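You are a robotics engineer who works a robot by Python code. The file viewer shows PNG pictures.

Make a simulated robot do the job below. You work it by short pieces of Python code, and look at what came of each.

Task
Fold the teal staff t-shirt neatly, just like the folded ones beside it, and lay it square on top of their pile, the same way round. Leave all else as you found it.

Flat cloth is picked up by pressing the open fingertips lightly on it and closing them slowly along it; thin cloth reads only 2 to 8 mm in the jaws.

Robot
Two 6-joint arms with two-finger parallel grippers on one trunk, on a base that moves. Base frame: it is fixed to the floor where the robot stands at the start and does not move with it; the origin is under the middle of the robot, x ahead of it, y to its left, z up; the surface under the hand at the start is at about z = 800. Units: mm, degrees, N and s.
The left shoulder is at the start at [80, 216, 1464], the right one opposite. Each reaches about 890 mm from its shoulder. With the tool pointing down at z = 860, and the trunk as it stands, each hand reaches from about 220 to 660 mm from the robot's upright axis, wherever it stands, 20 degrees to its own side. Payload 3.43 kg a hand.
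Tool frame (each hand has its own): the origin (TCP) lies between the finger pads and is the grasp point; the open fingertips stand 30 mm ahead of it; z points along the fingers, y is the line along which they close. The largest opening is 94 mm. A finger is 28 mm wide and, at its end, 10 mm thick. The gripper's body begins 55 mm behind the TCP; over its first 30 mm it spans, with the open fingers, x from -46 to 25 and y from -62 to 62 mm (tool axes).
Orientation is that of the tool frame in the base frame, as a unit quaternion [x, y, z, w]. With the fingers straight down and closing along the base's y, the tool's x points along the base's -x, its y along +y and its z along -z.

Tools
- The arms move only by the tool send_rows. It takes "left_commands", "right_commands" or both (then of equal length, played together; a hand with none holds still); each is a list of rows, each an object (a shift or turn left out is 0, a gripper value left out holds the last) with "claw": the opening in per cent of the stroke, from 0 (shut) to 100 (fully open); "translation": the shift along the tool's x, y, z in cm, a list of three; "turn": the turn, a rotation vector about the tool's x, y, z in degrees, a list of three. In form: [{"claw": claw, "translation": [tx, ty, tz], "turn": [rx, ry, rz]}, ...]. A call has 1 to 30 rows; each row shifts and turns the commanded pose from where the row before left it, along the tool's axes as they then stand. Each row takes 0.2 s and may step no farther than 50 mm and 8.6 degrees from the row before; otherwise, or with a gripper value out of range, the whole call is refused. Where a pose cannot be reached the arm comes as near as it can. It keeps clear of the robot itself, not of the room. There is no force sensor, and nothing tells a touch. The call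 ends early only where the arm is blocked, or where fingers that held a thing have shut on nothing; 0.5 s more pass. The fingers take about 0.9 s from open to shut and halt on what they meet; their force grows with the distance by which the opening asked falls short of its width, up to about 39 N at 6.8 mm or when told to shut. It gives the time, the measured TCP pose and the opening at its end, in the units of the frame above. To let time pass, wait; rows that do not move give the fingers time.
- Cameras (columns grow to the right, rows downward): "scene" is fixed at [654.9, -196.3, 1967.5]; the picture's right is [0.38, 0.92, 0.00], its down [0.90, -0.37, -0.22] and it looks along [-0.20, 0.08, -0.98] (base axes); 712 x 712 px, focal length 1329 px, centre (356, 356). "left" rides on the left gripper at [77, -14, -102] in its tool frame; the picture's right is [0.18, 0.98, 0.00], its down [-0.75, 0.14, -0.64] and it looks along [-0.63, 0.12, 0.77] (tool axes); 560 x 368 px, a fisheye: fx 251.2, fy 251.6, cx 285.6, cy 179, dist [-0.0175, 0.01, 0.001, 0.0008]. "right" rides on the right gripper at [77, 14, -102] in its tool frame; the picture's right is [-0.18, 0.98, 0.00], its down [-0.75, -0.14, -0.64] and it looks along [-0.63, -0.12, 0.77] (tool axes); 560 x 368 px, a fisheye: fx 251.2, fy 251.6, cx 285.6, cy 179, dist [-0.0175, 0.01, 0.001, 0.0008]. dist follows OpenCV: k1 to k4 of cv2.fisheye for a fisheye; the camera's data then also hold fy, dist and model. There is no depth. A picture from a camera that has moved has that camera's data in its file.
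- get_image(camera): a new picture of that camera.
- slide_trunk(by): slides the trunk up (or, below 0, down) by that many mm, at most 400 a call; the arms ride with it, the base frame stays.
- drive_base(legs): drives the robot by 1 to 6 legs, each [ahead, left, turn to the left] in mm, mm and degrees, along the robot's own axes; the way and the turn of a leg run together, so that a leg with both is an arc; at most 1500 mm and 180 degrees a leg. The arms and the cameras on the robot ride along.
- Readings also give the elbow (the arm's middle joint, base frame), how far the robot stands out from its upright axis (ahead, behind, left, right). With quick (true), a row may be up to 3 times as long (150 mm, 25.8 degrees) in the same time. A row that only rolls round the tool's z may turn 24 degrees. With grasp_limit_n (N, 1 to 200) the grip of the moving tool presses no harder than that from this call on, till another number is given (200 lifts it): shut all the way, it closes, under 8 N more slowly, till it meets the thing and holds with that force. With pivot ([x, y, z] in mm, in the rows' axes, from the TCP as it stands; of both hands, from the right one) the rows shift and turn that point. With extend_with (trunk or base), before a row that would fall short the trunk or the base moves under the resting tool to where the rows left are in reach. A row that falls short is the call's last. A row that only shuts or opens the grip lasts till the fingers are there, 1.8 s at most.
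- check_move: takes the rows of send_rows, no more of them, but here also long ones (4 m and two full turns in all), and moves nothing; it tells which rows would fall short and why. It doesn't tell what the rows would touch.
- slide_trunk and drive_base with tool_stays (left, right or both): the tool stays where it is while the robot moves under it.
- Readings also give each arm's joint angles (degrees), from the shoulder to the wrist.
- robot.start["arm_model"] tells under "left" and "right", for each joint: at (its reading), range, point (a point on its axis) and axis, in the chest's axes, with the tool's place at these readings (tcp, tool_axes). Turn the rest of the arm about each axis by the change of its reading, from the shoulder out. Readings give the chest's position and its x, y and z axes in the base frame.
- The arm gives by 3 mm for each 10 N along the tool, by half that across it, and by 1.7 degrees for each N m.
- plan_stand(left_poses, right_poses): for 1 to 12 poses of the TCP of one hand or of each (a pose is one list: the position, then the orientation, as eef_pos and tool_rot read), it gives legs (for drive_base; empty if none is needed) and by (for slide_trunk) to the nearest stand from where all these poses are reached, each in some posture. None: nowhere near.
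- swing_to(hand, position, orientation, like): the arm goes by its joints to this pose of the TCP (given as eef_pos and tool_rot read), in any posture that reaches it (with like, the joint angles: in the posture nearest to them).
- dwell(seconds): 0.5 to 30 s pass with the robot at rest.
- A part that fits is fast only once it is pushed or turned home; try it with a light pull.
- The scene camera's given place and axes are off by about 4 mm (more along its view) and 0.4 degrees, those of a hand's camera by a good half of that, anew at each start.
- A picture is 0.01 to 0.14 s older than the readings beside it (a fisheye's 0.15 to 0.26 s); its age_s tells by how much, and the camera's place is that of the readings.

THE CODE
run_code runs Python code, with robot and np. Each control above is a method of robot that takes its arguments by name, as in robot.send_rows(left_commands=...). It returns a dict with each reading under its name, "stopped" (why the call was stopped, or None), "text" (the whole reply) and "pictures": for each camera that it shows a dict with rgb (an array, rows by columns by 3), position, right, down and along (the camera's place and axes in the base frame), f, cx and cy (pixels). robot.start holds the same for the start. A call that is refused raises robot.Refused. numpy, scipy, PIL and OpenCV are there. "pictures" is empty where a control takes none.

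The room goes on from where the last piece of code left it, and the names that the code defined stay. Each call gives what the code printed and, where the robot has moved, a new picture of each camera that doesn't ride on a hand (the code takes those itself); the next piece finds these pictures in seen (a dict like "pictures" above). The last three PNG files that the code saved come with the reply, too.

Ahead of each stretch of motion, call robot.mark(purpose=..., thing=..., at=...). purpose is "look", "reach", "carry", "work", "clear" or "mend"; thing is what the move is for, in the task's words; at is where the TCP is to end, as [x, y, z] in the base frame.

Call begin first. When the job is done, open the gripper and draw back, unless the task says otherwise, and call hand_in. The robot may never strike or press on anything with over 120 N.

Request:
begin()

```text
The code runs in /workdir/runs/start0.
t: 0.0
left_eef_pos: [476.8, 114.9, 1001.2]
left_tool_rot: [0.001, 1.0, -0.001, 0.0]
left_grip_width: 94.0
left_joint angles: [-14.2, 10.6, 0.0, 102.9, 0.1, -113.4, 14.2]
left_elbow: [180.0, 190.0, 1114.0]
right_eef_pos: [471.9, -384.5, 911.4]
right_tool_rot: [-0.001, 1.0, 0.0, 0.0]
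right_grip_width: 94.0
right_joint angles: [23.3, 11.2, 0.0, 85.7, 0.0, -96.9, -23.4]
right_elbow: [178.0, -258.0, 1115.0]
trunk travel left (down, up): [-795.0, 45.0]
robot x, y, heading: [0.8, -1.7, -0.1]
stands out: [520.0, 330.0, 300.0, 450.0]
chest position: [0.3, -0.1, 1463.4]
chest axes: [[1.0, 0.0, -0.0002], [0.0, 1.0, 0.0001], [0.0002, -0.0001, 1.0]]
at 0 s; pictures: scene
```

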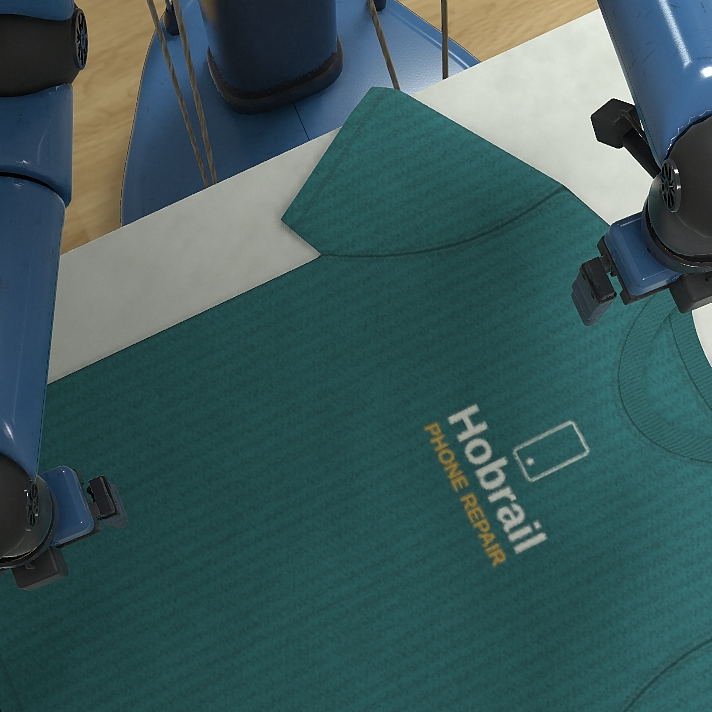

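```python
from PIL import Image
import json
print(robot.start.keys())
print(robot.start['text'] if 'text' in robot.start else '')
print(json.dumps(robot.start['arm_model'],default=str)[:3000])
for c in ['left','right','scene']:
    r=robot.get_image(camera=c)
    p=r['pictures'][c]
    print(c,{k:v for k,v in p.items() if k!='rgb'})
    im=Image.fromarray(p['rgb'])
    if c!='scene':
        im=im.resize((1120,736),Image.LANCZOS); im.save(c+'.png')
```

```text
dict_keys(['stopped', 'text', 't', 'left_eef_pos', 'left_tool_rot', 'left_grip_width', 'left_joint angles', 'left_elbow', 'right_eef_pos', 'right_tool_rot', 'right_grip_width', 'right_joint angles', 'right_elbow', 'trunk travel left (down, up)', 'robot x, y, heading', 'stands out', 'chest position', 'chest axes', 'pictures', 'arm_model'])
t: 0.0
left_eef_pos: [476.8, 114.9, 1001.2]
left_tool_rot: [0.001, 1.0, -0.001, 0.0]
left_grip_width: 94.0
left_joint angles: [-14.2, 10.6, 0.0, 102.9, 0.1, -113.4, 14.2]
left_elbow: [180.0, 190.0, 1114.0]
right_eef_pos: [471.9, -384.5, 911.4]
right_tool_rot: [-0.001, 1.0, 0.0, 0.0]
right_grip_width: 94.0
right_joint angles: [23.3, 11.2, 0.0, 85.7, 0.0, -96.9, -23.4]
right_elbow: [178.0, -258.0, 1115.0]
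trunk travel left (down, up): [-795.0, 45.0]
robot x, y, heading: [0.8, -1.7, -0.1]
stands out: [520.0, 330.0, 300.0, 450.0]
chest position: [0.3, -0.1, 1463.4]
chest axes: [[1.0, 0.0, -0.0002], [0.0, 1.0, 0.0001], [0.0002, -0.0001, 1.0]]
{"left": {"at": [-14.2, 10.58, 0.0, 102.87, 0.08, -113.41, 14.17], "range": [[-107.0, 107.0], [-66.0, 124.0], [0.0, 0.0], [2.0, 147.0], [-164.0, 164.0], [-115.0, 115.0], [-172.0, 172.0]], "point": [[79.7, 215.7, 102.1], [79.7, 215.7, 0.2], [99.1, 210.8, -106.7], [179.6, 190.4, -349.2], [284.2, 164.0, -342.7], [476.2, 115.4, -256.8], [476.3, 115.3, -326.8]], "axis": [[-0.0002, 0.0001, 1.0], [-0.2453, -0.9694, 0.0], [0.0, 0.0, 0.0], [-0.2453, -0.9694, 0.0], [-0.8893, 0.225, -0.3981], [-0.2459, -0.9693, 0.0013], [-0.0004, 0.0015, 1.0]], "slides": [false, false, false, false, false, false, false], "tcp": [476.3, 115.1, -461.8], "tool_axes": [[-1.0, 0.0011, -0.0004], [0.0011, 1.0, -0.0015], [0.0004, -0.0015, -1.0]]}, "right": {"at": [23.3, 11.24, 0.0, 85.66, -0.02, -96.93, -23.4], "range": [[-107.0, 107.0], [-66.0, 124.0], [0.0, 0.0], [2.0, 147.0], [-164.0, 164.0], [-115.0, 115.0], [-172.0, 172.0]], "point": [[79.7, -215.5, 102.1], [79.7, -215.6, 0.2], [99.2, -223.9, -106.4], [178.0, -257.9, -348.0], [274.7, -299.5, -372.5], [471.6, -384.3, -346.5], [471.6, -384.4, -416.5]], "axis": [[0.0002, -0.0001, -1.0], [-0.3956, -0.9184, 0.0], [0.0, 0.0, 0.0], [-0.3956, -0.9184, 0.0], [0.9118, -0.3927, 0.1204], [-0.3956, -0.9184, 0.0003], [-0.0004, -0.0002, -1.0]], "slides": [false, false, false, false, false, false, false], "tcp": [471.6, -384.4, -551.5], "tool_axes": [[-1.0, -0.0016, 0.0004], [-0.0016, 1.0, -0.0002], [-0.0004, -0.0002, -1.0]]}}
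left {'position': array([ 400.5,  102. , 1102.1]), 'right': array([-0.1834,  0.983 , -0.0012]), 'down': array([0.7531, 0.1414, 0.6425]), 'along': array([ 0.6318,  0.117 , -0.7662]), 'f': 251.2, 'cx': 285.6, 'cy': 179.0, 'fy': 251.6, 'dist': array([-0.0175,  0.01  ,  0.001 ,  0.0008]), 'model': 'fisheye', 'age_s': 0.213}
right {'position': array([ 395.2, -369.7, 1013.6]), 'right': array([1.821e-01, 9.833e-01, 1.000e-04]), 'down': array([ 0.7536, -0.1397,  0.6423]), 'along': array([ 0.6315, -0.117 , -0.7665]), 'f': 251.2, 'cx': 285.6, 'cy': 179.0, 'fy': 251.6, 'dist': array([-0.0175,  0.01  ,  0.001 ,  0.0008]), 'model': 'fisheye', 'age_s': 0.22}
scene {'position': array([ 654.9, -196.3, 1967.5]), 'right': array([0.3807, 0.9247, 0.    ]), 'down': array([ 0.9026, -0.3716, -0.2174]), 'along': array([-0.201 ,  0.0828, -0.9761]), 'f': 1328.6, 'cx': 356.0, 'cy': 356.0, 'age_s': 0.052}
at 0 s; pictures: left.png, right.png
```

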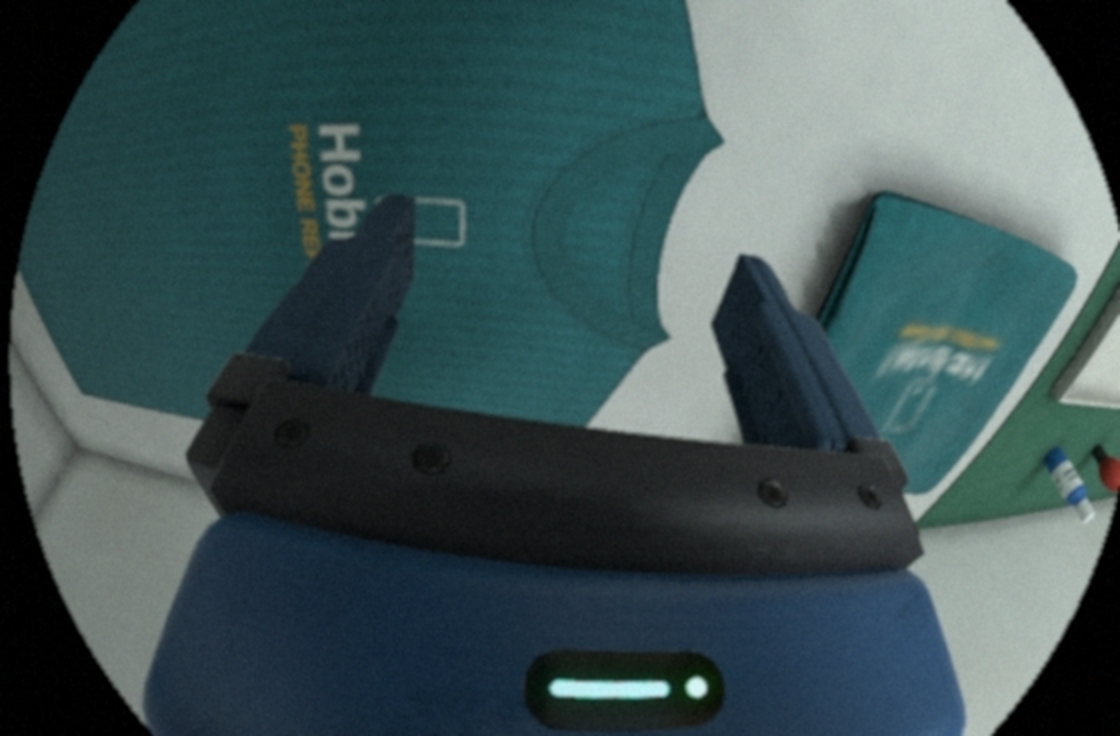

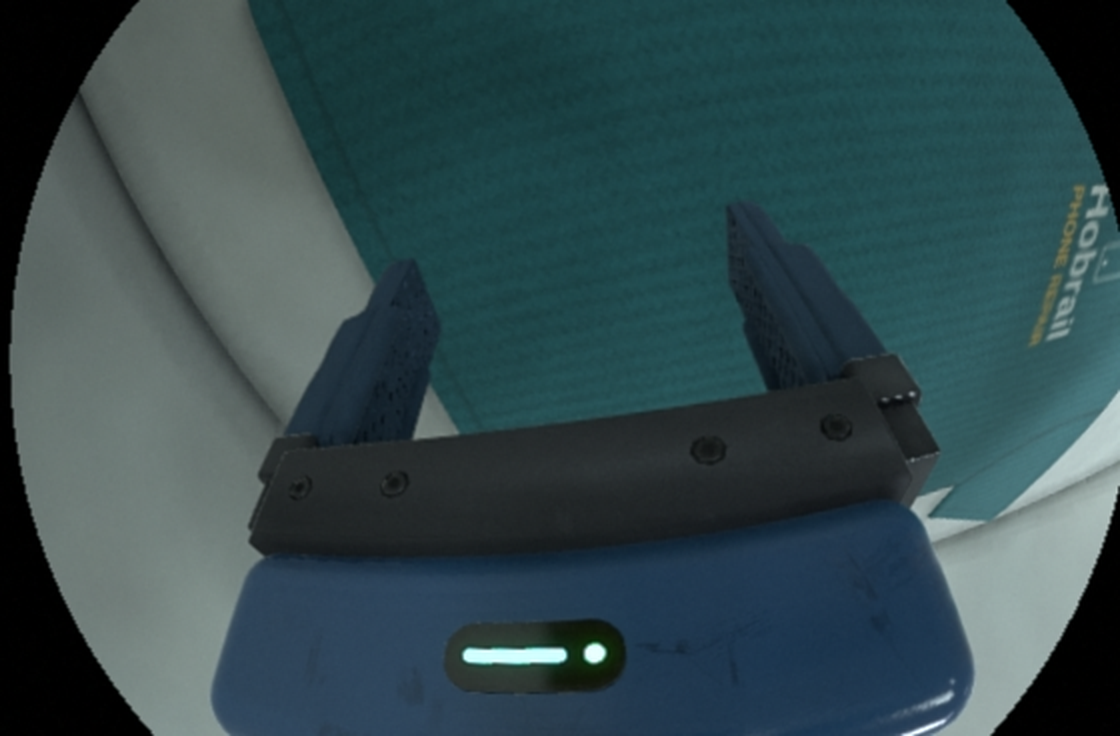

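```python
import cv2
from scipy.spatial.transform import Rotation as Rot
from PIL import ImageDraw
def proj(p,P):
    P=np.asarray(P,float); d=P-p['position']
    x=d@p['right']; y=d@p['down']; z=d@p['along']
    if p.get('model')=='fisheye':
        r=np.hypot(x,y); th=np.arctan2(r,z); k=p['dist']
        td=th*(1+k[0]*th**2+k[1]*th**4+k[2]*th**6+k[3]*th**8)
        s=td/np.maximum(r,1e-9)
        u=p['f']*x*s+p['cx']; v=p['fy']*y*s+p['cy']
        bad=th>1.13
        u=np.where(bad,-1e4,u)
    else:
        u=p['f']*x/z+p['cx']; v=p['f']*y/z+p['cy']
    return np.stack([u,v],-1)
def ray(p,u,v):
    if p.get('model')=='fisheye':
        a=(u-p['cx'])/p['f']; b=(v-p['cy'])/p['fy']; td=np.hypot(a,b); k=p['dist']; th=td
        for _ in range(20): th=td/(1+k[0]*th**2+k[1]*th**4+k[2]*th**6+k[3]*th**8)
        s=np.sin(th)/max(td,1e-9); d=a*s*p['right']+b*s*p['down']+np.cos(th)*p['along']
    else:
        d=(u-p['cx'])/p['f']*p['right']+(v-p['cy'])/p['f']*p['down']+p['along']
    return d/np.linalg.norm(d)
def back(p,u,v,z=800):
    d=ray(p,u,v); return p['position']+d*(z-p['position'][2])/d[2]
def ortho(p,xr=(150,1150),yr=(-650,750),z=800,s=1.0,grid=100,name=None,gain=1.0):
    # picture: up=+x, left=+y
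    H=int((xr[1]-xr[0])*s); W=int((yr[1]-yr[0])*s)
    X=xr[1]-(np.arange(H)+.5)/s; Y=yr[1]-(np.arange(W)+.5)/s
    YY,XX=np.meshgrid(Y,X)
    uv=proj(p,np.stack([XX,YY,np.full_like(XX,z)],-1)).astype(np.float32)
    im=cv2.remap(p['rgb'],uv[...,0],uv[...,1],cv2.INTER_CUBIC)
    im=np.clip(im.astype(float)*gain,0,255).astype(np.uint8)
    im=Image.fromarray(im)
    if grid:
        d=ImageDraw.Draw(im,'RGBA')
        for x in range(int(np.ceil(xr[0]/grid)*grid),int(xr[1])+1,grid):
            r=(xr[1]-x)*s; d.line([(0,r),(W,r)],fill=(255,255,0,70)); d.text((2,r+1),str(x),fill=(255,60,60,255))
        for y in range(int(np.ceil(yr[0]/grid)*grid),int(yr[1])+1,grid):
            c=(yr[1]-y)*s; d.line([(c,0),(c,H)],fill=(255,255,0,70)); d.text((c+2,2),str(y),fill=(255,60,60,255))
    if name: im.save(name)
    return im
def pic(c): return robot.get_image(camera=c)['pictures'][c]
P0={c:pic(c) for c in ['scene','left','right']}
for c in P0: ortho(P0[c],name='o_'+c+'.png',s=0.9,gain=1.3)
```

```text
at 0 s; pictures: o_scene.png, o_left.png, o_right.png
```

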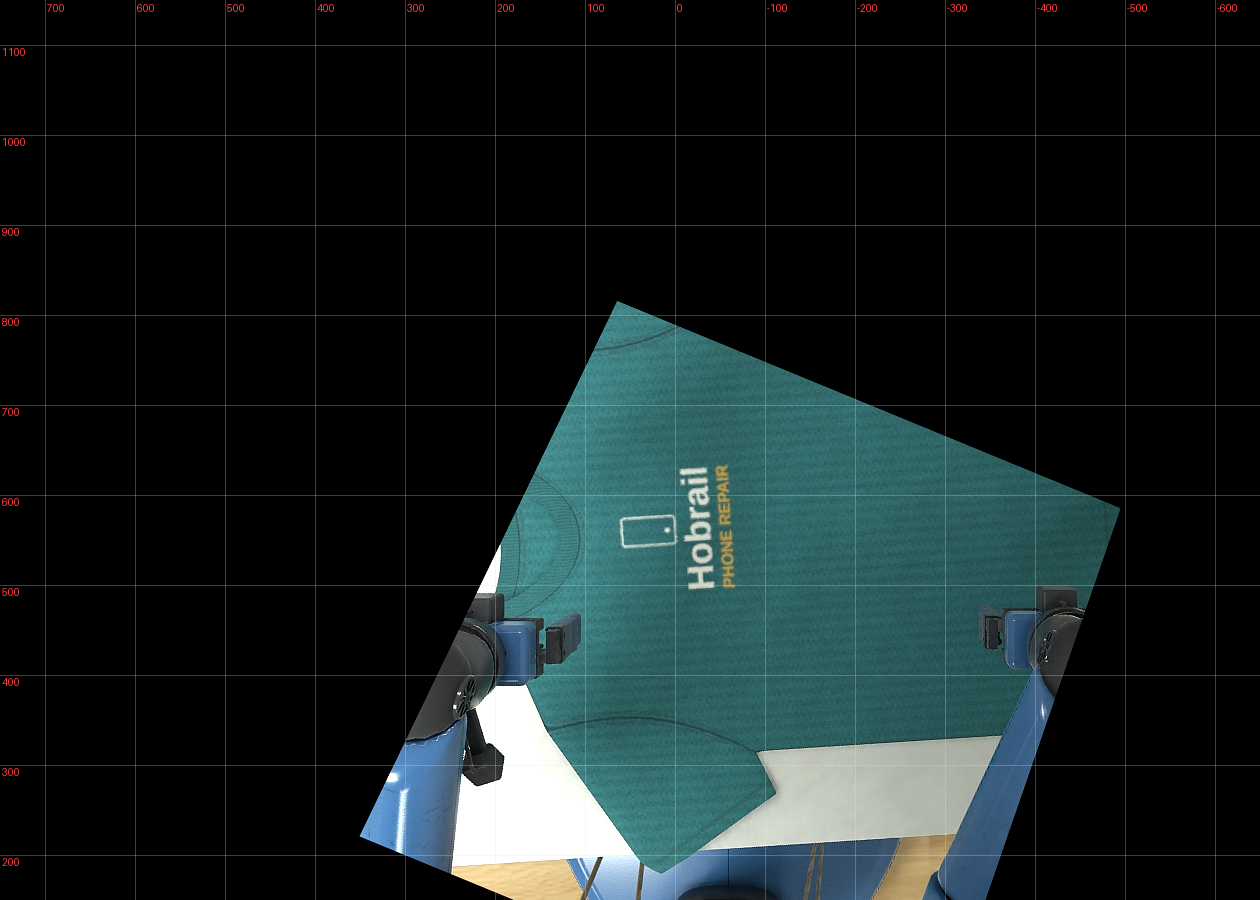

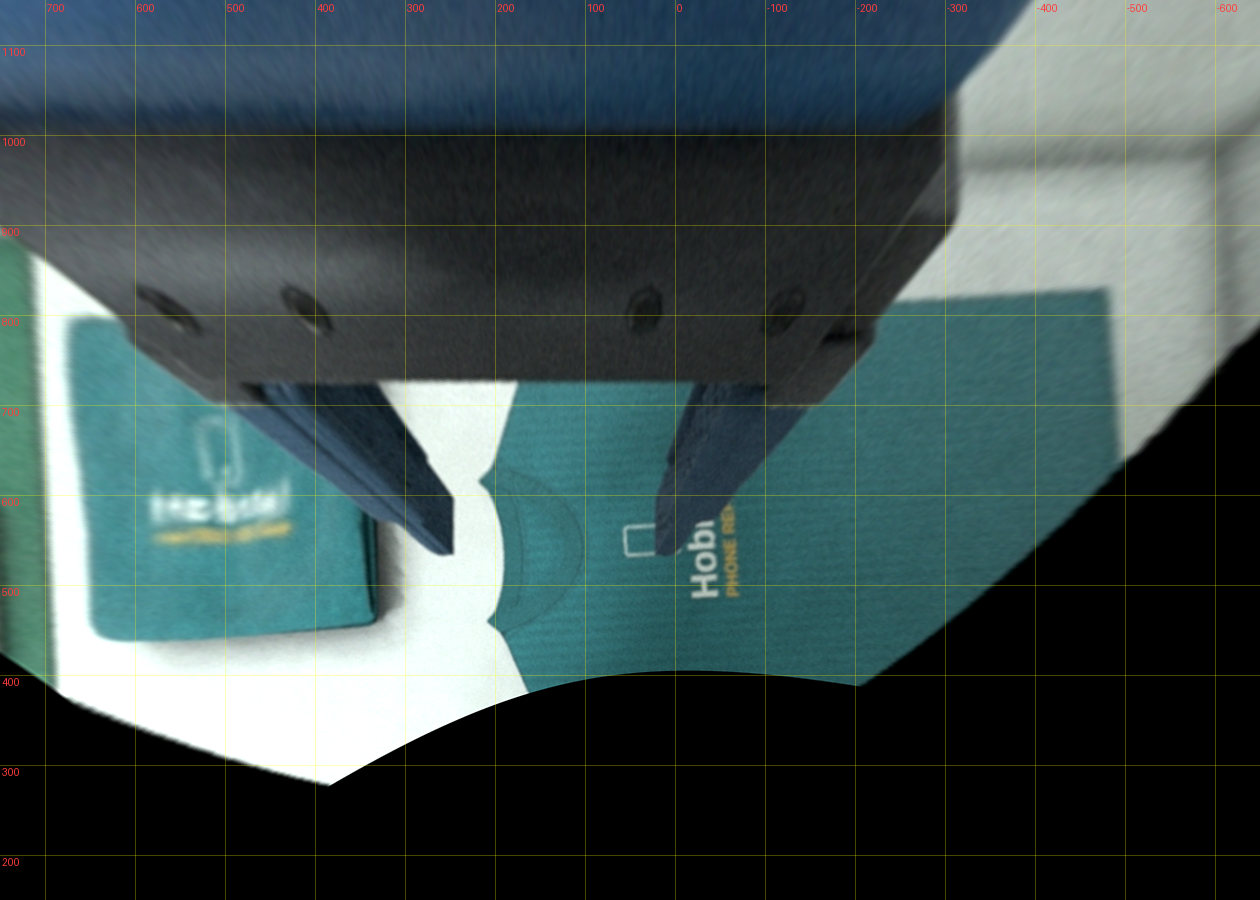

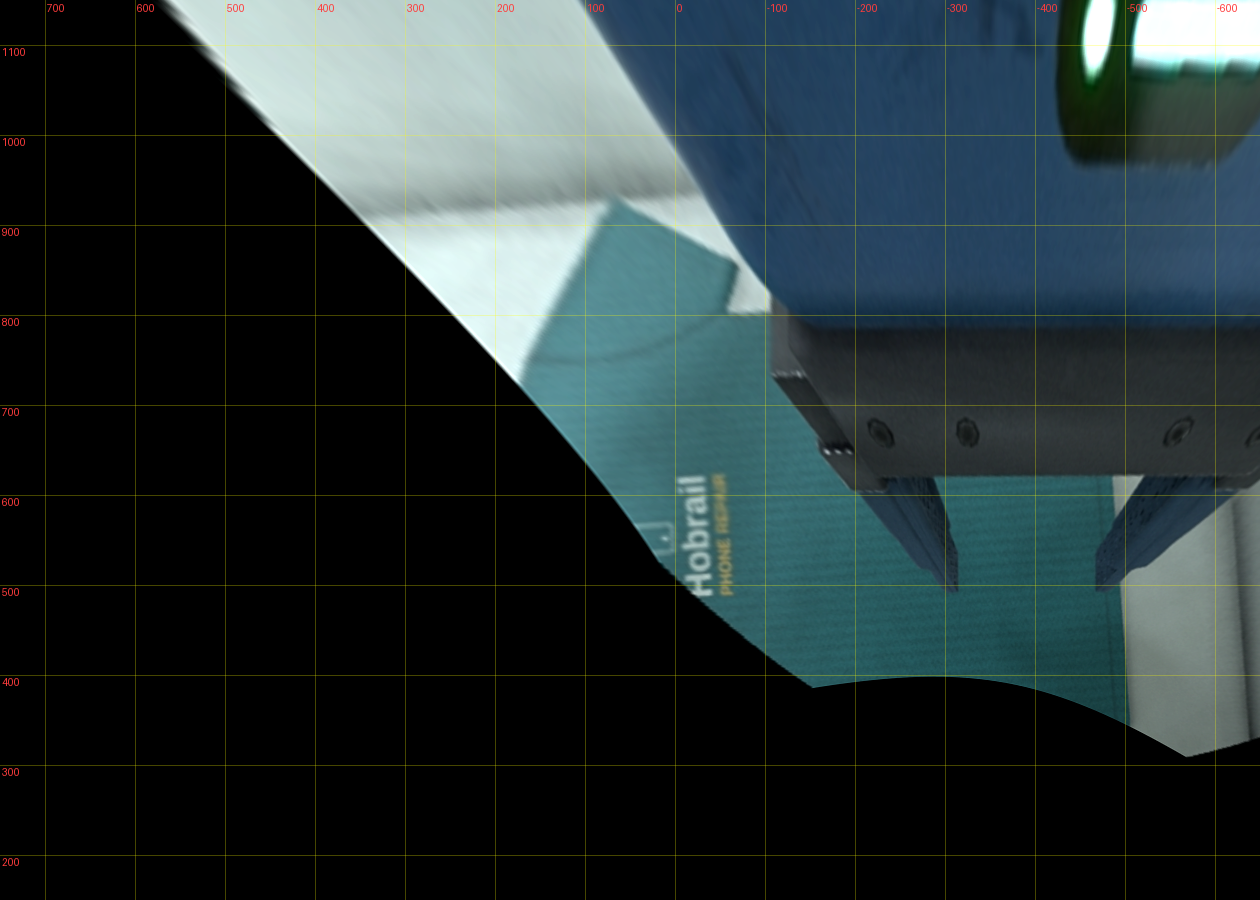

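```python
ims=[ortho(P0[c],xr=(460,660),yr=(-90,110),s=2.2,grid=50,gain=1.5) for c in ['scene','left','right']]
W=Image.new('RGB',(440*3,440))
for i,m in enumerate(ims): W.paste(m,(440*i,0))
W.save('a.png')
Image.fromarray(P0['left']['rgb'][70:290,380:560]).resize((900,1100),Image.BICUBIC).save('b.png')
ortho(P0['left'],xr=(400,800),yr=(280,700),z=840,s=2.2,grid=50,gain=1.2,name='c.png')
```

```text
at 0 s; pictures: a.png, b.png, c.png
```

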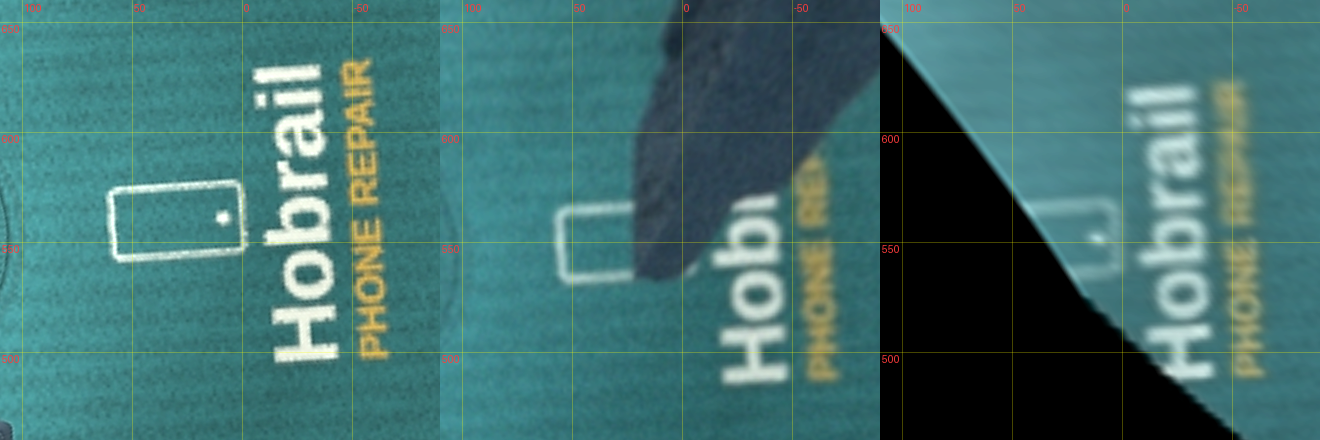

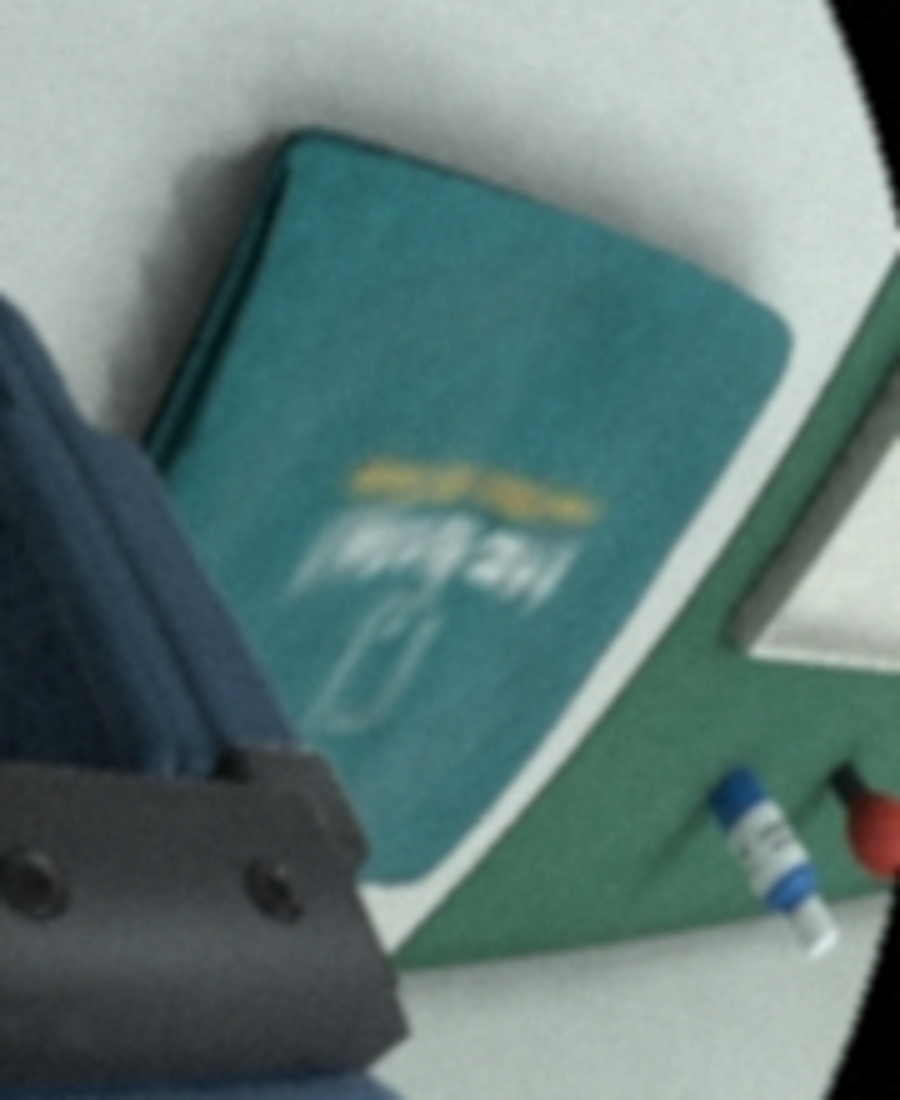

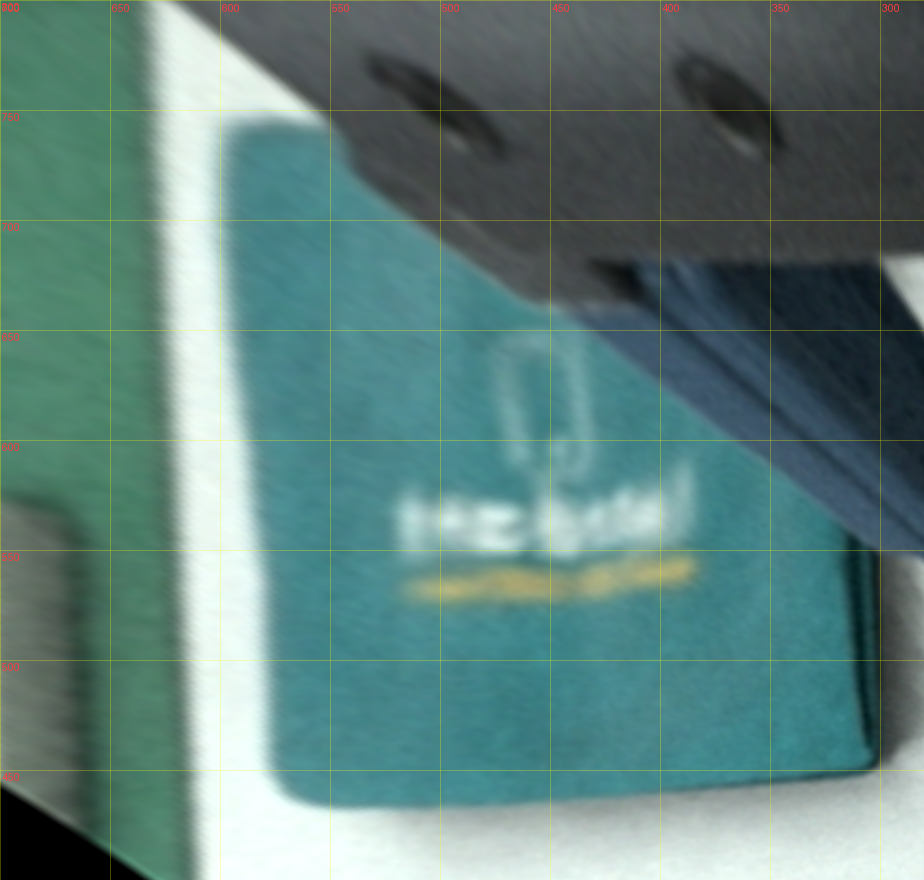

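```python
from scipy.optimize import least_squares
from scipy.spatial.transform import Slerp
AM=robot.start['arm_model']
def fk(h,q):
    m=AM[h]; R=np.eye(3); t=np.zeros(3); pts=[]
    for i in range(7):
        p=np.array(m['point'][i]); a=np.array(m['axis'][i])
        pts.append(R@p+t)
        if np.linalg.norm(a)<.5: continue
        Ri=Rot.from_rotvec(a/np.linalg.norm(a)*np.radians(q[i]-m['at'][i])).as_matrix()
        t=t+R@(p-Ri@p); R=R@Ri
    return R@np.array(m['tcp'])+t, R@np.array(m['tool_axes']).T, np.array(pts)
IDX=[0,1,3,4,5,6]
def ik(h,pos,R,stand,q0=None):
    # stand = (x,y,heading,chest z)
    Rb=Rot.from_euler('z',stand[2],degrees=True).as_matrix(); c=np.array([stand[0],stand[1],stand[3]])
    p=Rb.T@(np.asarray(pos)-c); Rt=Rb.T@R
    q0=np.array(AM[h]['at'] if q0 is None else q0,float)
    rg=np.array(AM[h]['range'])[IDX]
    def f(x):
        q=np.zeros(7); q[IDX]=x; a,b,_=fk(h,q)
        return np.r_[a-p,200*Rot.from_matrix(b@Rt.T).as_rotvec()]
    s=least_squares(f,np.clip(q0[IDX],rg[:,0]+.1,rg[:,1]-.1),bounds=(rg[:,0],rg[:,1]),max_nfev=60)
    q=np.zeros(7); q[IDX]=s.x
    pts=fk(h,q)[2]@Rb.T+c
    return q,np.linalg.norm(s.fun),pts
RD=np.diag([-1.,1,-1])
def ori(yaw,tilt=0,tdir=0):
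    # yaw of the hand about z; then the fingers lean by tilt toward the heading tdir
    ax=np.array([np.sin(np.radians(tdir)),-np.cos(np.radians(tdir)),0])
    return Rot.from_rotvec(ax*np.radians(tilt)).as_matrix()@Rot.from_euler('z',yaw,degrees=True).as_matrix()@RD
print(ori(0,30,0)[:,2])
TH=3.6
U=np.array([np.cos(np.radians(TH)),np.sin(np.radians(TH)),0]); V=np.array([U[1],-U[0],0]); Z=np.array([0,0,1.])
O=np.array([537.5,214,800.])
def S(u,v,h=0): return O+u*U+v*V+h*Z
def tcp(tip,R): return np.asarray(tip)-30*R[:,2]
def report(stand,steps,yaws):
    for h,v in (('left',55),('right',683)):
        q=None
        for (u,hh,tl) in steps:
            R=ori(yaws[h],tl,TH); q,e,pts=ik(h,tcp(S(u,v,hh),R),R,stand,q)
            print(h,u,hh,tl,np.round(q[IDX]),round(e,1),'elbow',np.round(pts[3]))
for stand in [(0,0,0,1463),(-20,-150,0,1420)]:
    print(stand)
    report(stand,[(-136,0,0),(-60,150,0),(30,270,0),(-100,130,15),(-216,8,30),(56,0,0),(-50,190,15),(-200,265,35),(56,8,-10)],{'left':TH+90,'right':TH+90})
```

```text
[ 0.5        0.        -0.8660254]
(0, 0, 0, 1463)
left -136 0 0 [-11.  -3.  88.  -0. -85. 105.] 0.0 elbow [  98.  212. 1099.]
left -60 150 0 [  -9.    9.  101.   -0. -110.  102.] 0.0 elbow [ 173.  202. 1111.]
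left 30 270 0 [  -6.   26.   96.   -0. -115.  100.] 29.7 elbow [ 270.  194. 1153.]
left -100 130 15 [-13.  -7. 114.  -4. -93. 105.] 0.0 elbow [  74.  217. 1099.]
left -216 8 30 [-31. -30. 105. -21. -52. 135.] 0.0 elbow [ -46.  292. 1130.]
left 56 0 0 [ -6.  35.  33.  -0. -68.  99.] 0.0 elbow [ 318.  191. 1189.]
left -50 190 15 [ -10.    3.  114.   -4. -103.  103.] 0.0 elbow [ 136.  205. 1103.]
left -200 265 35 [-33. -28. 147. -21. -90. 121.] 12.8 elbow [ -36.  291. 1126.]
left 56 8 -10 [ -5.  47.  12.   2. -66.  98.] 13.7 elbow [ 368.  190. 1242.]
right -136 0 0 [  36.   17.   63.   -0.  -80. -129.] 0.0 elbow [ 196. -298. 1128.]
right -60 150 0 [  30.   26.   76.   -0. -102. -124.] 0.0 elbow [ 245. -312. 1153.]
right 30 270 0 [  25.   44.   67.   -0. -111. -119.] 0.0 elbow [ 330. -334. 1226.]
right -100 130 15 [  38.   12.   92.   10.  -92. -130.] 0.0 elbow [ 169. -284. 1117.]
right -216 8 30 [  58.   -4.   85.   28.  -68. -160.] 0.0 elbow [  87. -227. 1099.]
right 56 0 0 [  24.   48.   12.   -0.  -52. -118.] 48.0 elbow [ 347. -335. 1246.]
right -50 190 15 [  34.   20.   91.    9.  -99. -125.] 0.0 elbow [ 212. -304. 1136.]
right -200 265 35 [  59.    1.  125.   32. -105. -138.] 0.0 elbow [ 101. -251. 1101.]
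right 56 8 -10 [  23.   49.   12.   -5.  -59. -114.] 66.7 elbow [ 355. -330. 1255.]
(-20, -150, 0, 1420)
left -136 0 0 [ 14.  -0.  93.  -0. -93.  80.] 0.0 elbow [  96.   74. 1058.]
left -60 150 0 [  12.   15.  101.   -0. -115.   82.] 3.2 elbow [ 184.   92. 1079.]
left 30 270 0 [  11.   32.   93.   -0. -115.   83.] 43.6 elbow [ 278.  106. 1131.]
left -100 130 15 [  15.   -1.  116.    3. -100.   80.] 0.0 elbow [  87.   73. 1057.]
left -216 8 30 [ 26. -29. 113.  13. -56.  63.] 0.0 elbow [ -71.    2. 1086.]
left 56 0 0 [ 10.  37.  37.  -0. -75.  83.] 0.0 elbow [ 305.  110. 1155.]
left -50 190 15 [  13.   10.  115.    3. -109.   82.] 0.0 elbow [ 154.   88. 1069.]
left -200 265 35 [  29.  -17.  147.   17. -100.   71.] 34.4 elbow [-1.000e+00  3.200e+01  1.063e+03]
left 56 8 -10 [ 10.  51.  12.  -1. -71.  84.] 11.1 elbow [ 360.  117. 1220.]
right -136 0 0 [  16.    7.   84.    0.  -91. -110.] 0.0 elbow [ 139. -388. 1065.]
right -60 150 0 [  13.   21.   92.    0. -113. -107.] 0.0 elbow [ 221. -403. 1096.]
right 30 270 0 [  10.   40.   79.    0. -115. -104.] 24.2 elbow [ 319. -413. 1168.]
right -100 130 15 [  17.    6.  108.    5. -100. -109.] 0.0 elbow [ 128. -387. 1063.]
right -216 8 30 [  33.  -20.  107.   20.  -63. -132.] 0.0 elbow [ -16. -316. 1067.]
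right 56 0 0 [  10.   50.   12.    0.  -61. -103.] 12.6 elbow [ 358. -417. 1218.]
right -50 190 15 [  15.   16.  106.    5. -107. -106.] 0.0 elbow [ 190. -400. 1082.]
right -200 265 35 [  33.  -10.  145.   21. -105. -116.] 0.0 elbow [  39. -352. 1057.]
right 56 8 -10 [   9.   52.   12.   -2.  -68. -102.] 35.0 elbow [ 364. -413. 1226.]
at 0 s; pictures: none, as the robot has not moved
```

```python
CAM={'left':dict(p=[77,-14,-102]),'right':dict(p=[77,14,-102])}
for h in CAM:
    R=Rot.from_quat(robot.start[h+'_tool_rot']).as_matrix(); t=np.array(robot.start[h+'_eef_pos'])
    CAM[h]={k:R.T@(P0[h][k]-(t if k=='position' else 0)) for k in ('position','right','down','along')}
def vcam(h,pos,R):
    p=dict(P0[h])
    for k,v in CAM[h].items(): p[k]=R@v+(np.asarray(pos) if k=='position' else 0)
    return p
pile=np.array([[450,303,840],[432,577,840],[743,597,840],[762,323,840]],float)
def outline(P,n=20): return np.concatenate([np.linspace(P[i],P[(i+1)%len(P)],n) for i in range(len(P))])
c=[([450,310,1060],ori(0,10,0)),([470,330,1060],ori(-15,10,0)),([460,310,1080],ori(45,15,30)),([470,310,1080],ori(60,18,30)),([480,310,1080],ori(90,20,45)),([470,380,1080],ori(0,15,0))]
W=Image.new('RGB',(560*3,368*2))
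for i,(pos,R) in enumerate(c):
    im=Image.fromarray(P0['left']['rgb']).copy(); d=ImageDraw.Draw(im)
    for u,v in proj(vcam('left',pos,R),outline(pile)): d.ellipse([u-2,v-2,u+2,v+2],fill=(255,0,0))
    W.paste(im,(560*(i%3),368*(i//3))); print(ik('left',pos,R,(0,0,0,1463))[:2])
W.save('a.png')
```

```text
(array([  15.73199498,    4.45736803,    0.        ,  121.10039792,
          2.99572058, -115.        ,  -14.19473909]), np.float64(3.7391004482246952))
(array([  17.85534446,    8.48205031,    0.        ,  116.33861514,
          3.36655776, -115.        ,  -31.16268654]), np.float64(1.0764362084063475))
(array([  11.45730175,    5.50908563,    0.        ,  123.68941039,
         -5.21493233, -114.85465519,   30.75454515]), np.float64(8.72393417087937e-14))
(array([  10.57589988,    5.24536175,    0.        ,  123.37546675,
         -6.35005972, -111.46486565,   46.20694246]), np.float64(1.2771216466222672e-12))
(array([   7.26772282,    6.79258697,    0.        ,  120.91188812,
        -12.97840696, -111.14319136,   76.26817404]), np.float64(1.4536267737631903e-13))
(array([  25.97014412,   10.29201906,    0.        ,  117.38555999,
          7.11260664, -113.96748456,  -22.29459742]), np.float64(2.066969041153576e-10))
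at 0 s; pictures: a.png
```

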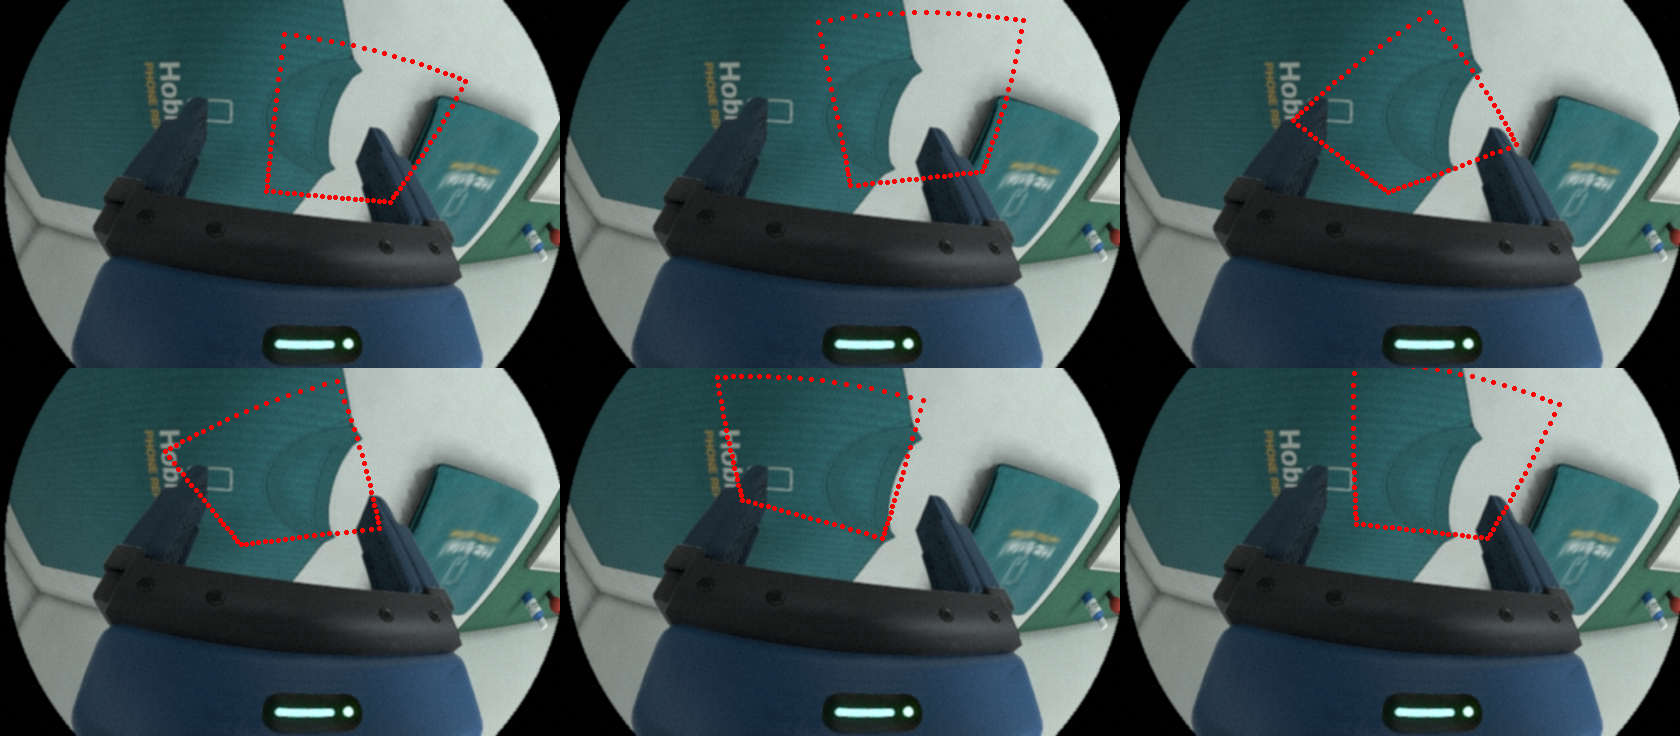

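```python
CMD={}; CLAW={'left':100.,'right':100.}; LAST=robot.start
def meas(r,h): return np.array(r[h+'_eef_pos'],float),Rot.from_quat(r[h+'_tool_rot']).as_matrix()
def sync(r=None):
    r=r or LAST
    for h in ('left','right'): CMD[h]=meas(r,h)
sync()
def rows_of(h,poses):
    p,R=CMD[h]; out=[]
    for (p2,R2,c) in poses:
        out.append({'claw':float(np.clip(c,0,100)),'translation':(R.T@(np.asarray(p2)-p)/10).tolist(),'turn':np.degrees(Rot.from_matrix(R.T@R2).as_rotvec()).tolist()})
        p,R=np.asarray(p2,float),R2
    return out
def ease(n): 
    t=np.arange(1,n+1)/n; return 0.5*t+0.5*(1-np.cos(np.pi*t))/2
def line(a,b,n,c0,c1,mid=None):
    sl=Slerp([0,1],Rot.from_matrix([a[1],b[1]])); out=[]
    for t in ease(n):
        t=min(t,1.)
        p=(1-t)*a[0]+t*np.asarray(b[0]) if mid is None else (1-t)**2*a[0]+2*t*(1-t)*np.asarray(mid)+t*t*np.asarray(b[0])
        out.append((p,sl(t).as_matrix(),c0+(c1-c0)*t))
    return out
def show(r):
    for h in ('left','right'):
        p,R=meas(r,h)
        print(h,p,'dev',np.round(p-CMD[h][0],1),'ang',round(np.degrees(Rot.from_matrix(R@CMD[h][1].T).magnitude()),1),'grip',r[h+'_grip_width'],r[h+'_joint angles'])
    print('t',r['t'],'stopped',r['stopped'],'base',r['robot x, y, heading'],'chest',r['chest position'])
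def chk(**kw):
    r=robot.check_move(**{h+'_commands':rows_of(h,v) for h,v in kw.items()}); print(r['text']); return r
def go(extra={},**kw):
    global LAST
    r=robot.send_rows(**{h+'_commands':rows_of(h,v) for h,v in kw.items()},**extra)
    for h,v in kw.items(): CMD[h]=(np.asarray(v[-1][0],float),v[-1][1]); CLAW[h]=v[-1][2]
    LAST=r; show(r)
    if r['stopped']: print(r['text'])
    return r
L=line(CMD['left'],([460,305,1075],ori(55,18,30)),15,100,100)
Rr=line(CMD['right'],([452,-318,920],ori(TH+90)),15,100,55)
chk(left=L,right=Rr)
robot.mark(purpose='look',thing='pile of folded t-shirts',at=[460,305,1075])
r=go(left=L,right=Rr)
P1={c:pic(c) for c in ['scene','left','right']}
Image.fromarray(P1['left']['rgb']).resize((1400,920),Image.BICUBIC).save('a.png')
Image.fromarray(P1['right']['rgb']).resize((1120,736),Image.BICUBIC).save('b.png')
ortho(P1['left'],xr=(380,820),yr=(250,690),z=840,s=2.2,grid=50,gain=1.2,name='c.png')
```

```text
every row is in reach
left [ 459.7  305.4 1075.6] dev [-0.3  0.4  0.6] ang 0.4 grip 94.0 [10.3, 3.1, 0.0, 125.0, -6.0, -110.9, 41.6]
right [ 452.1 -317.3  920.3] dev [0.1 0.7 0.3] ang 0.3 grip 52.9 [15.2, 4.6, 0.0, 95.7, -0.3, -100.1, -108.9]
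t 3.4 stopped None base [0.8, -1.7, -0.1] chest [0.2, 0.2, 1463.4]
at 3 s; pictures: scene, a.png, b.png, c.png
```

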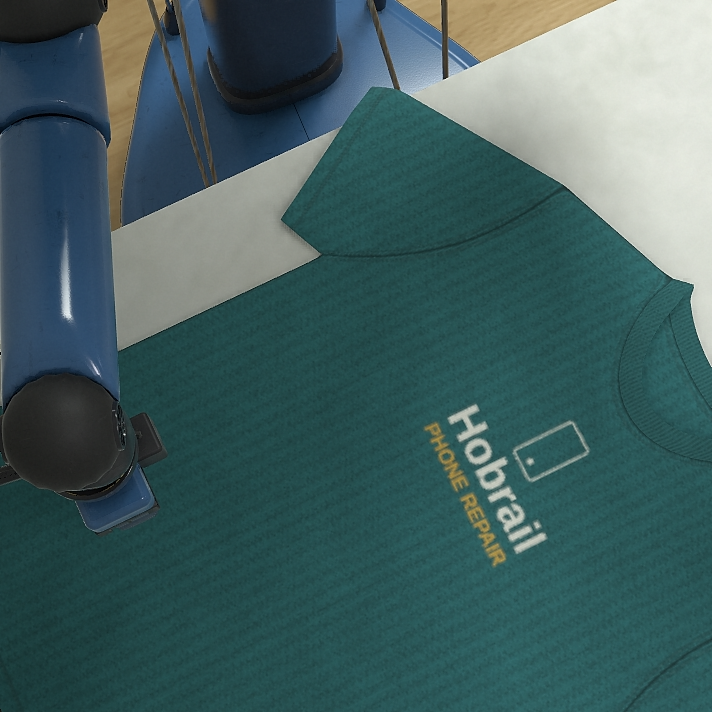

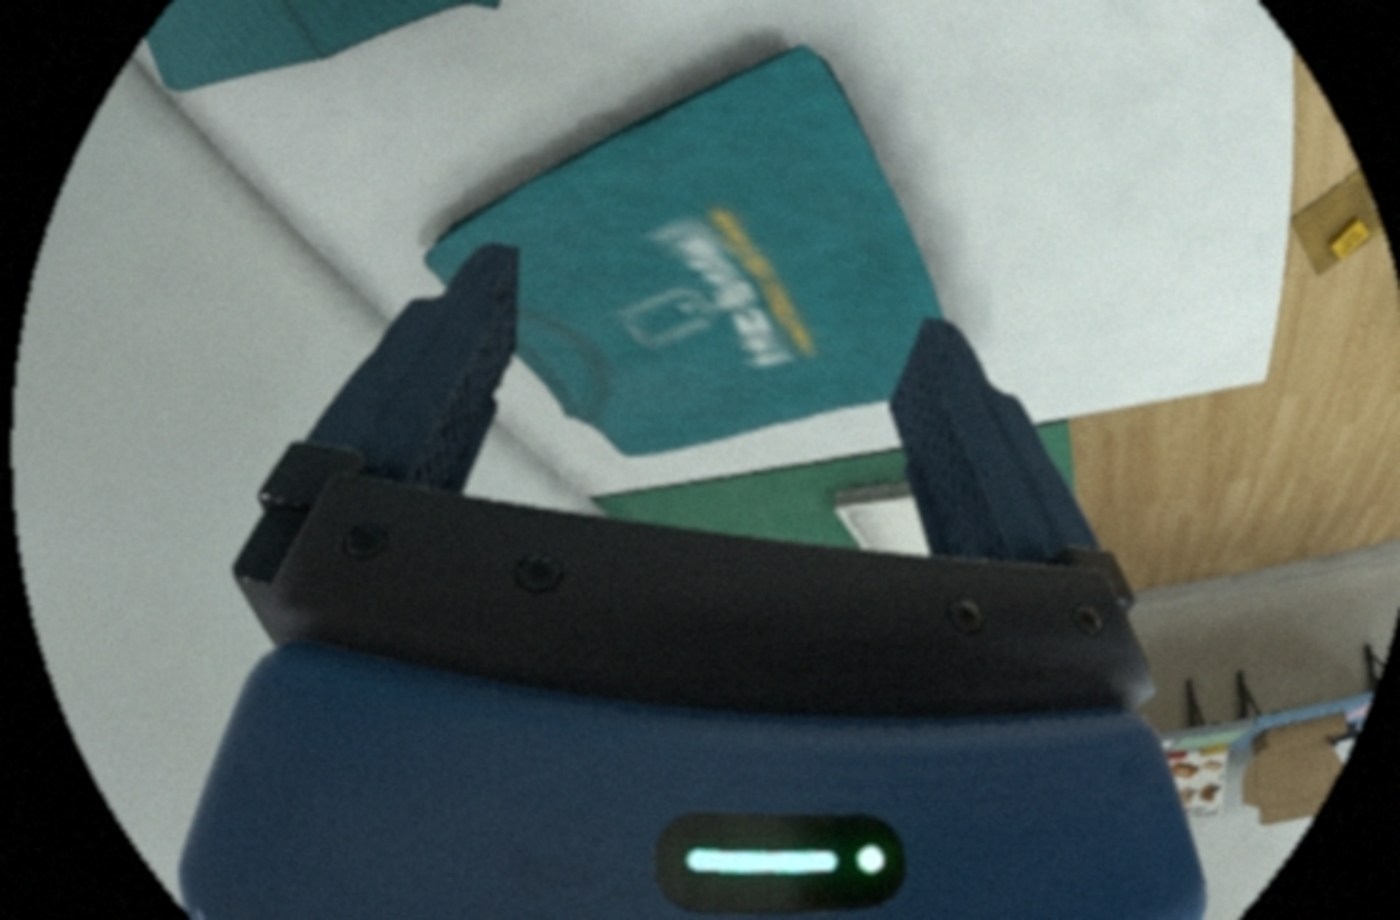

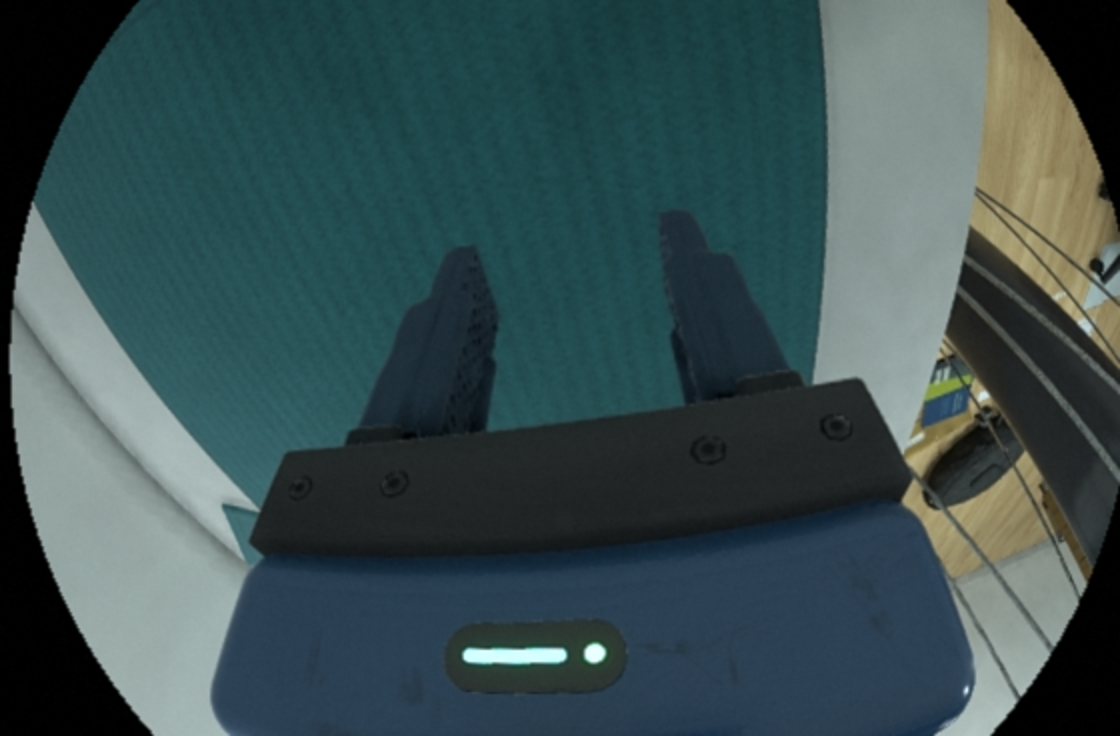

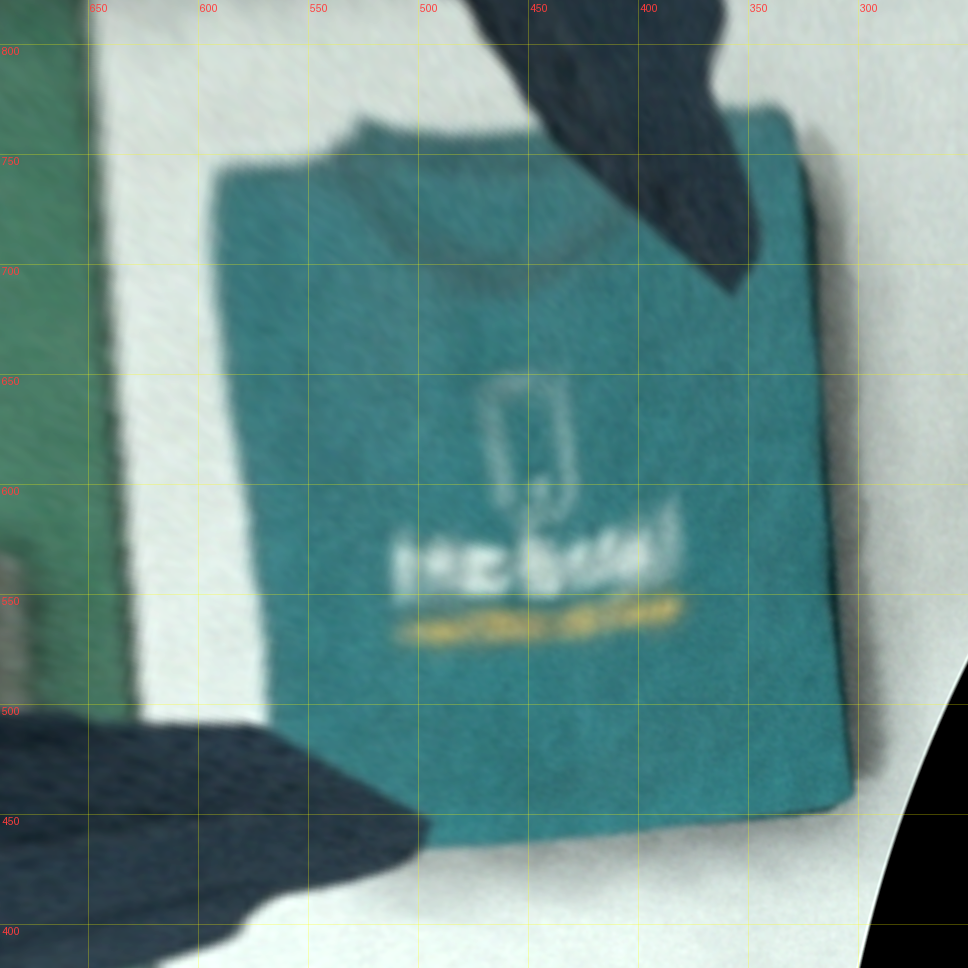

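```python
print('floor thing',back(P1['left'],540,95,0),back(P1['left'],517,86,0),back(P1['left'],528,109,0))
print('table corner',back(P1['left'],506,152,800), back(P1['left'],517,30,800))
for uv in [(930/2,500/2),(945/2,345/2),(925/2,440/2)]: print('floor stuff',back(P1['right'],*uv,0))
ortho(P1['scene'],xr=(150,850),yr=(-520,330),z=802,s=1.5,grid=50,gain=1.3,name='a.png')
ortho(P1['right'],xr=(150,1000),yr=(-520,330),z=802,s=1.2,grid=50,gain=1.5,name='b.png')
ortho(P1['left'],xr=(100,1000),yr=(0,800),z=802,s=1.2,grid=50,gain=1.1,name='c.png')
```

```text
floor thing [-579.58754847 1152.79451092    0.        ] [-385.42336646 1074.21277128    0.        ] [-506.3726329  1253.12756121    0.        ]
table corner [153.4743286  652.06325712 800.        ] [172.27977925 378.46268442 800.        ]
floor stuff [-1040.49034072  1516.63477215     0.        ]
floor stuff [-648.84949131  534.51804214    0.        ]
floor stuff [-768.9826775  1019.60475086    0.        ]
at 3 s; pictures: a.png, b.png, c.png
```

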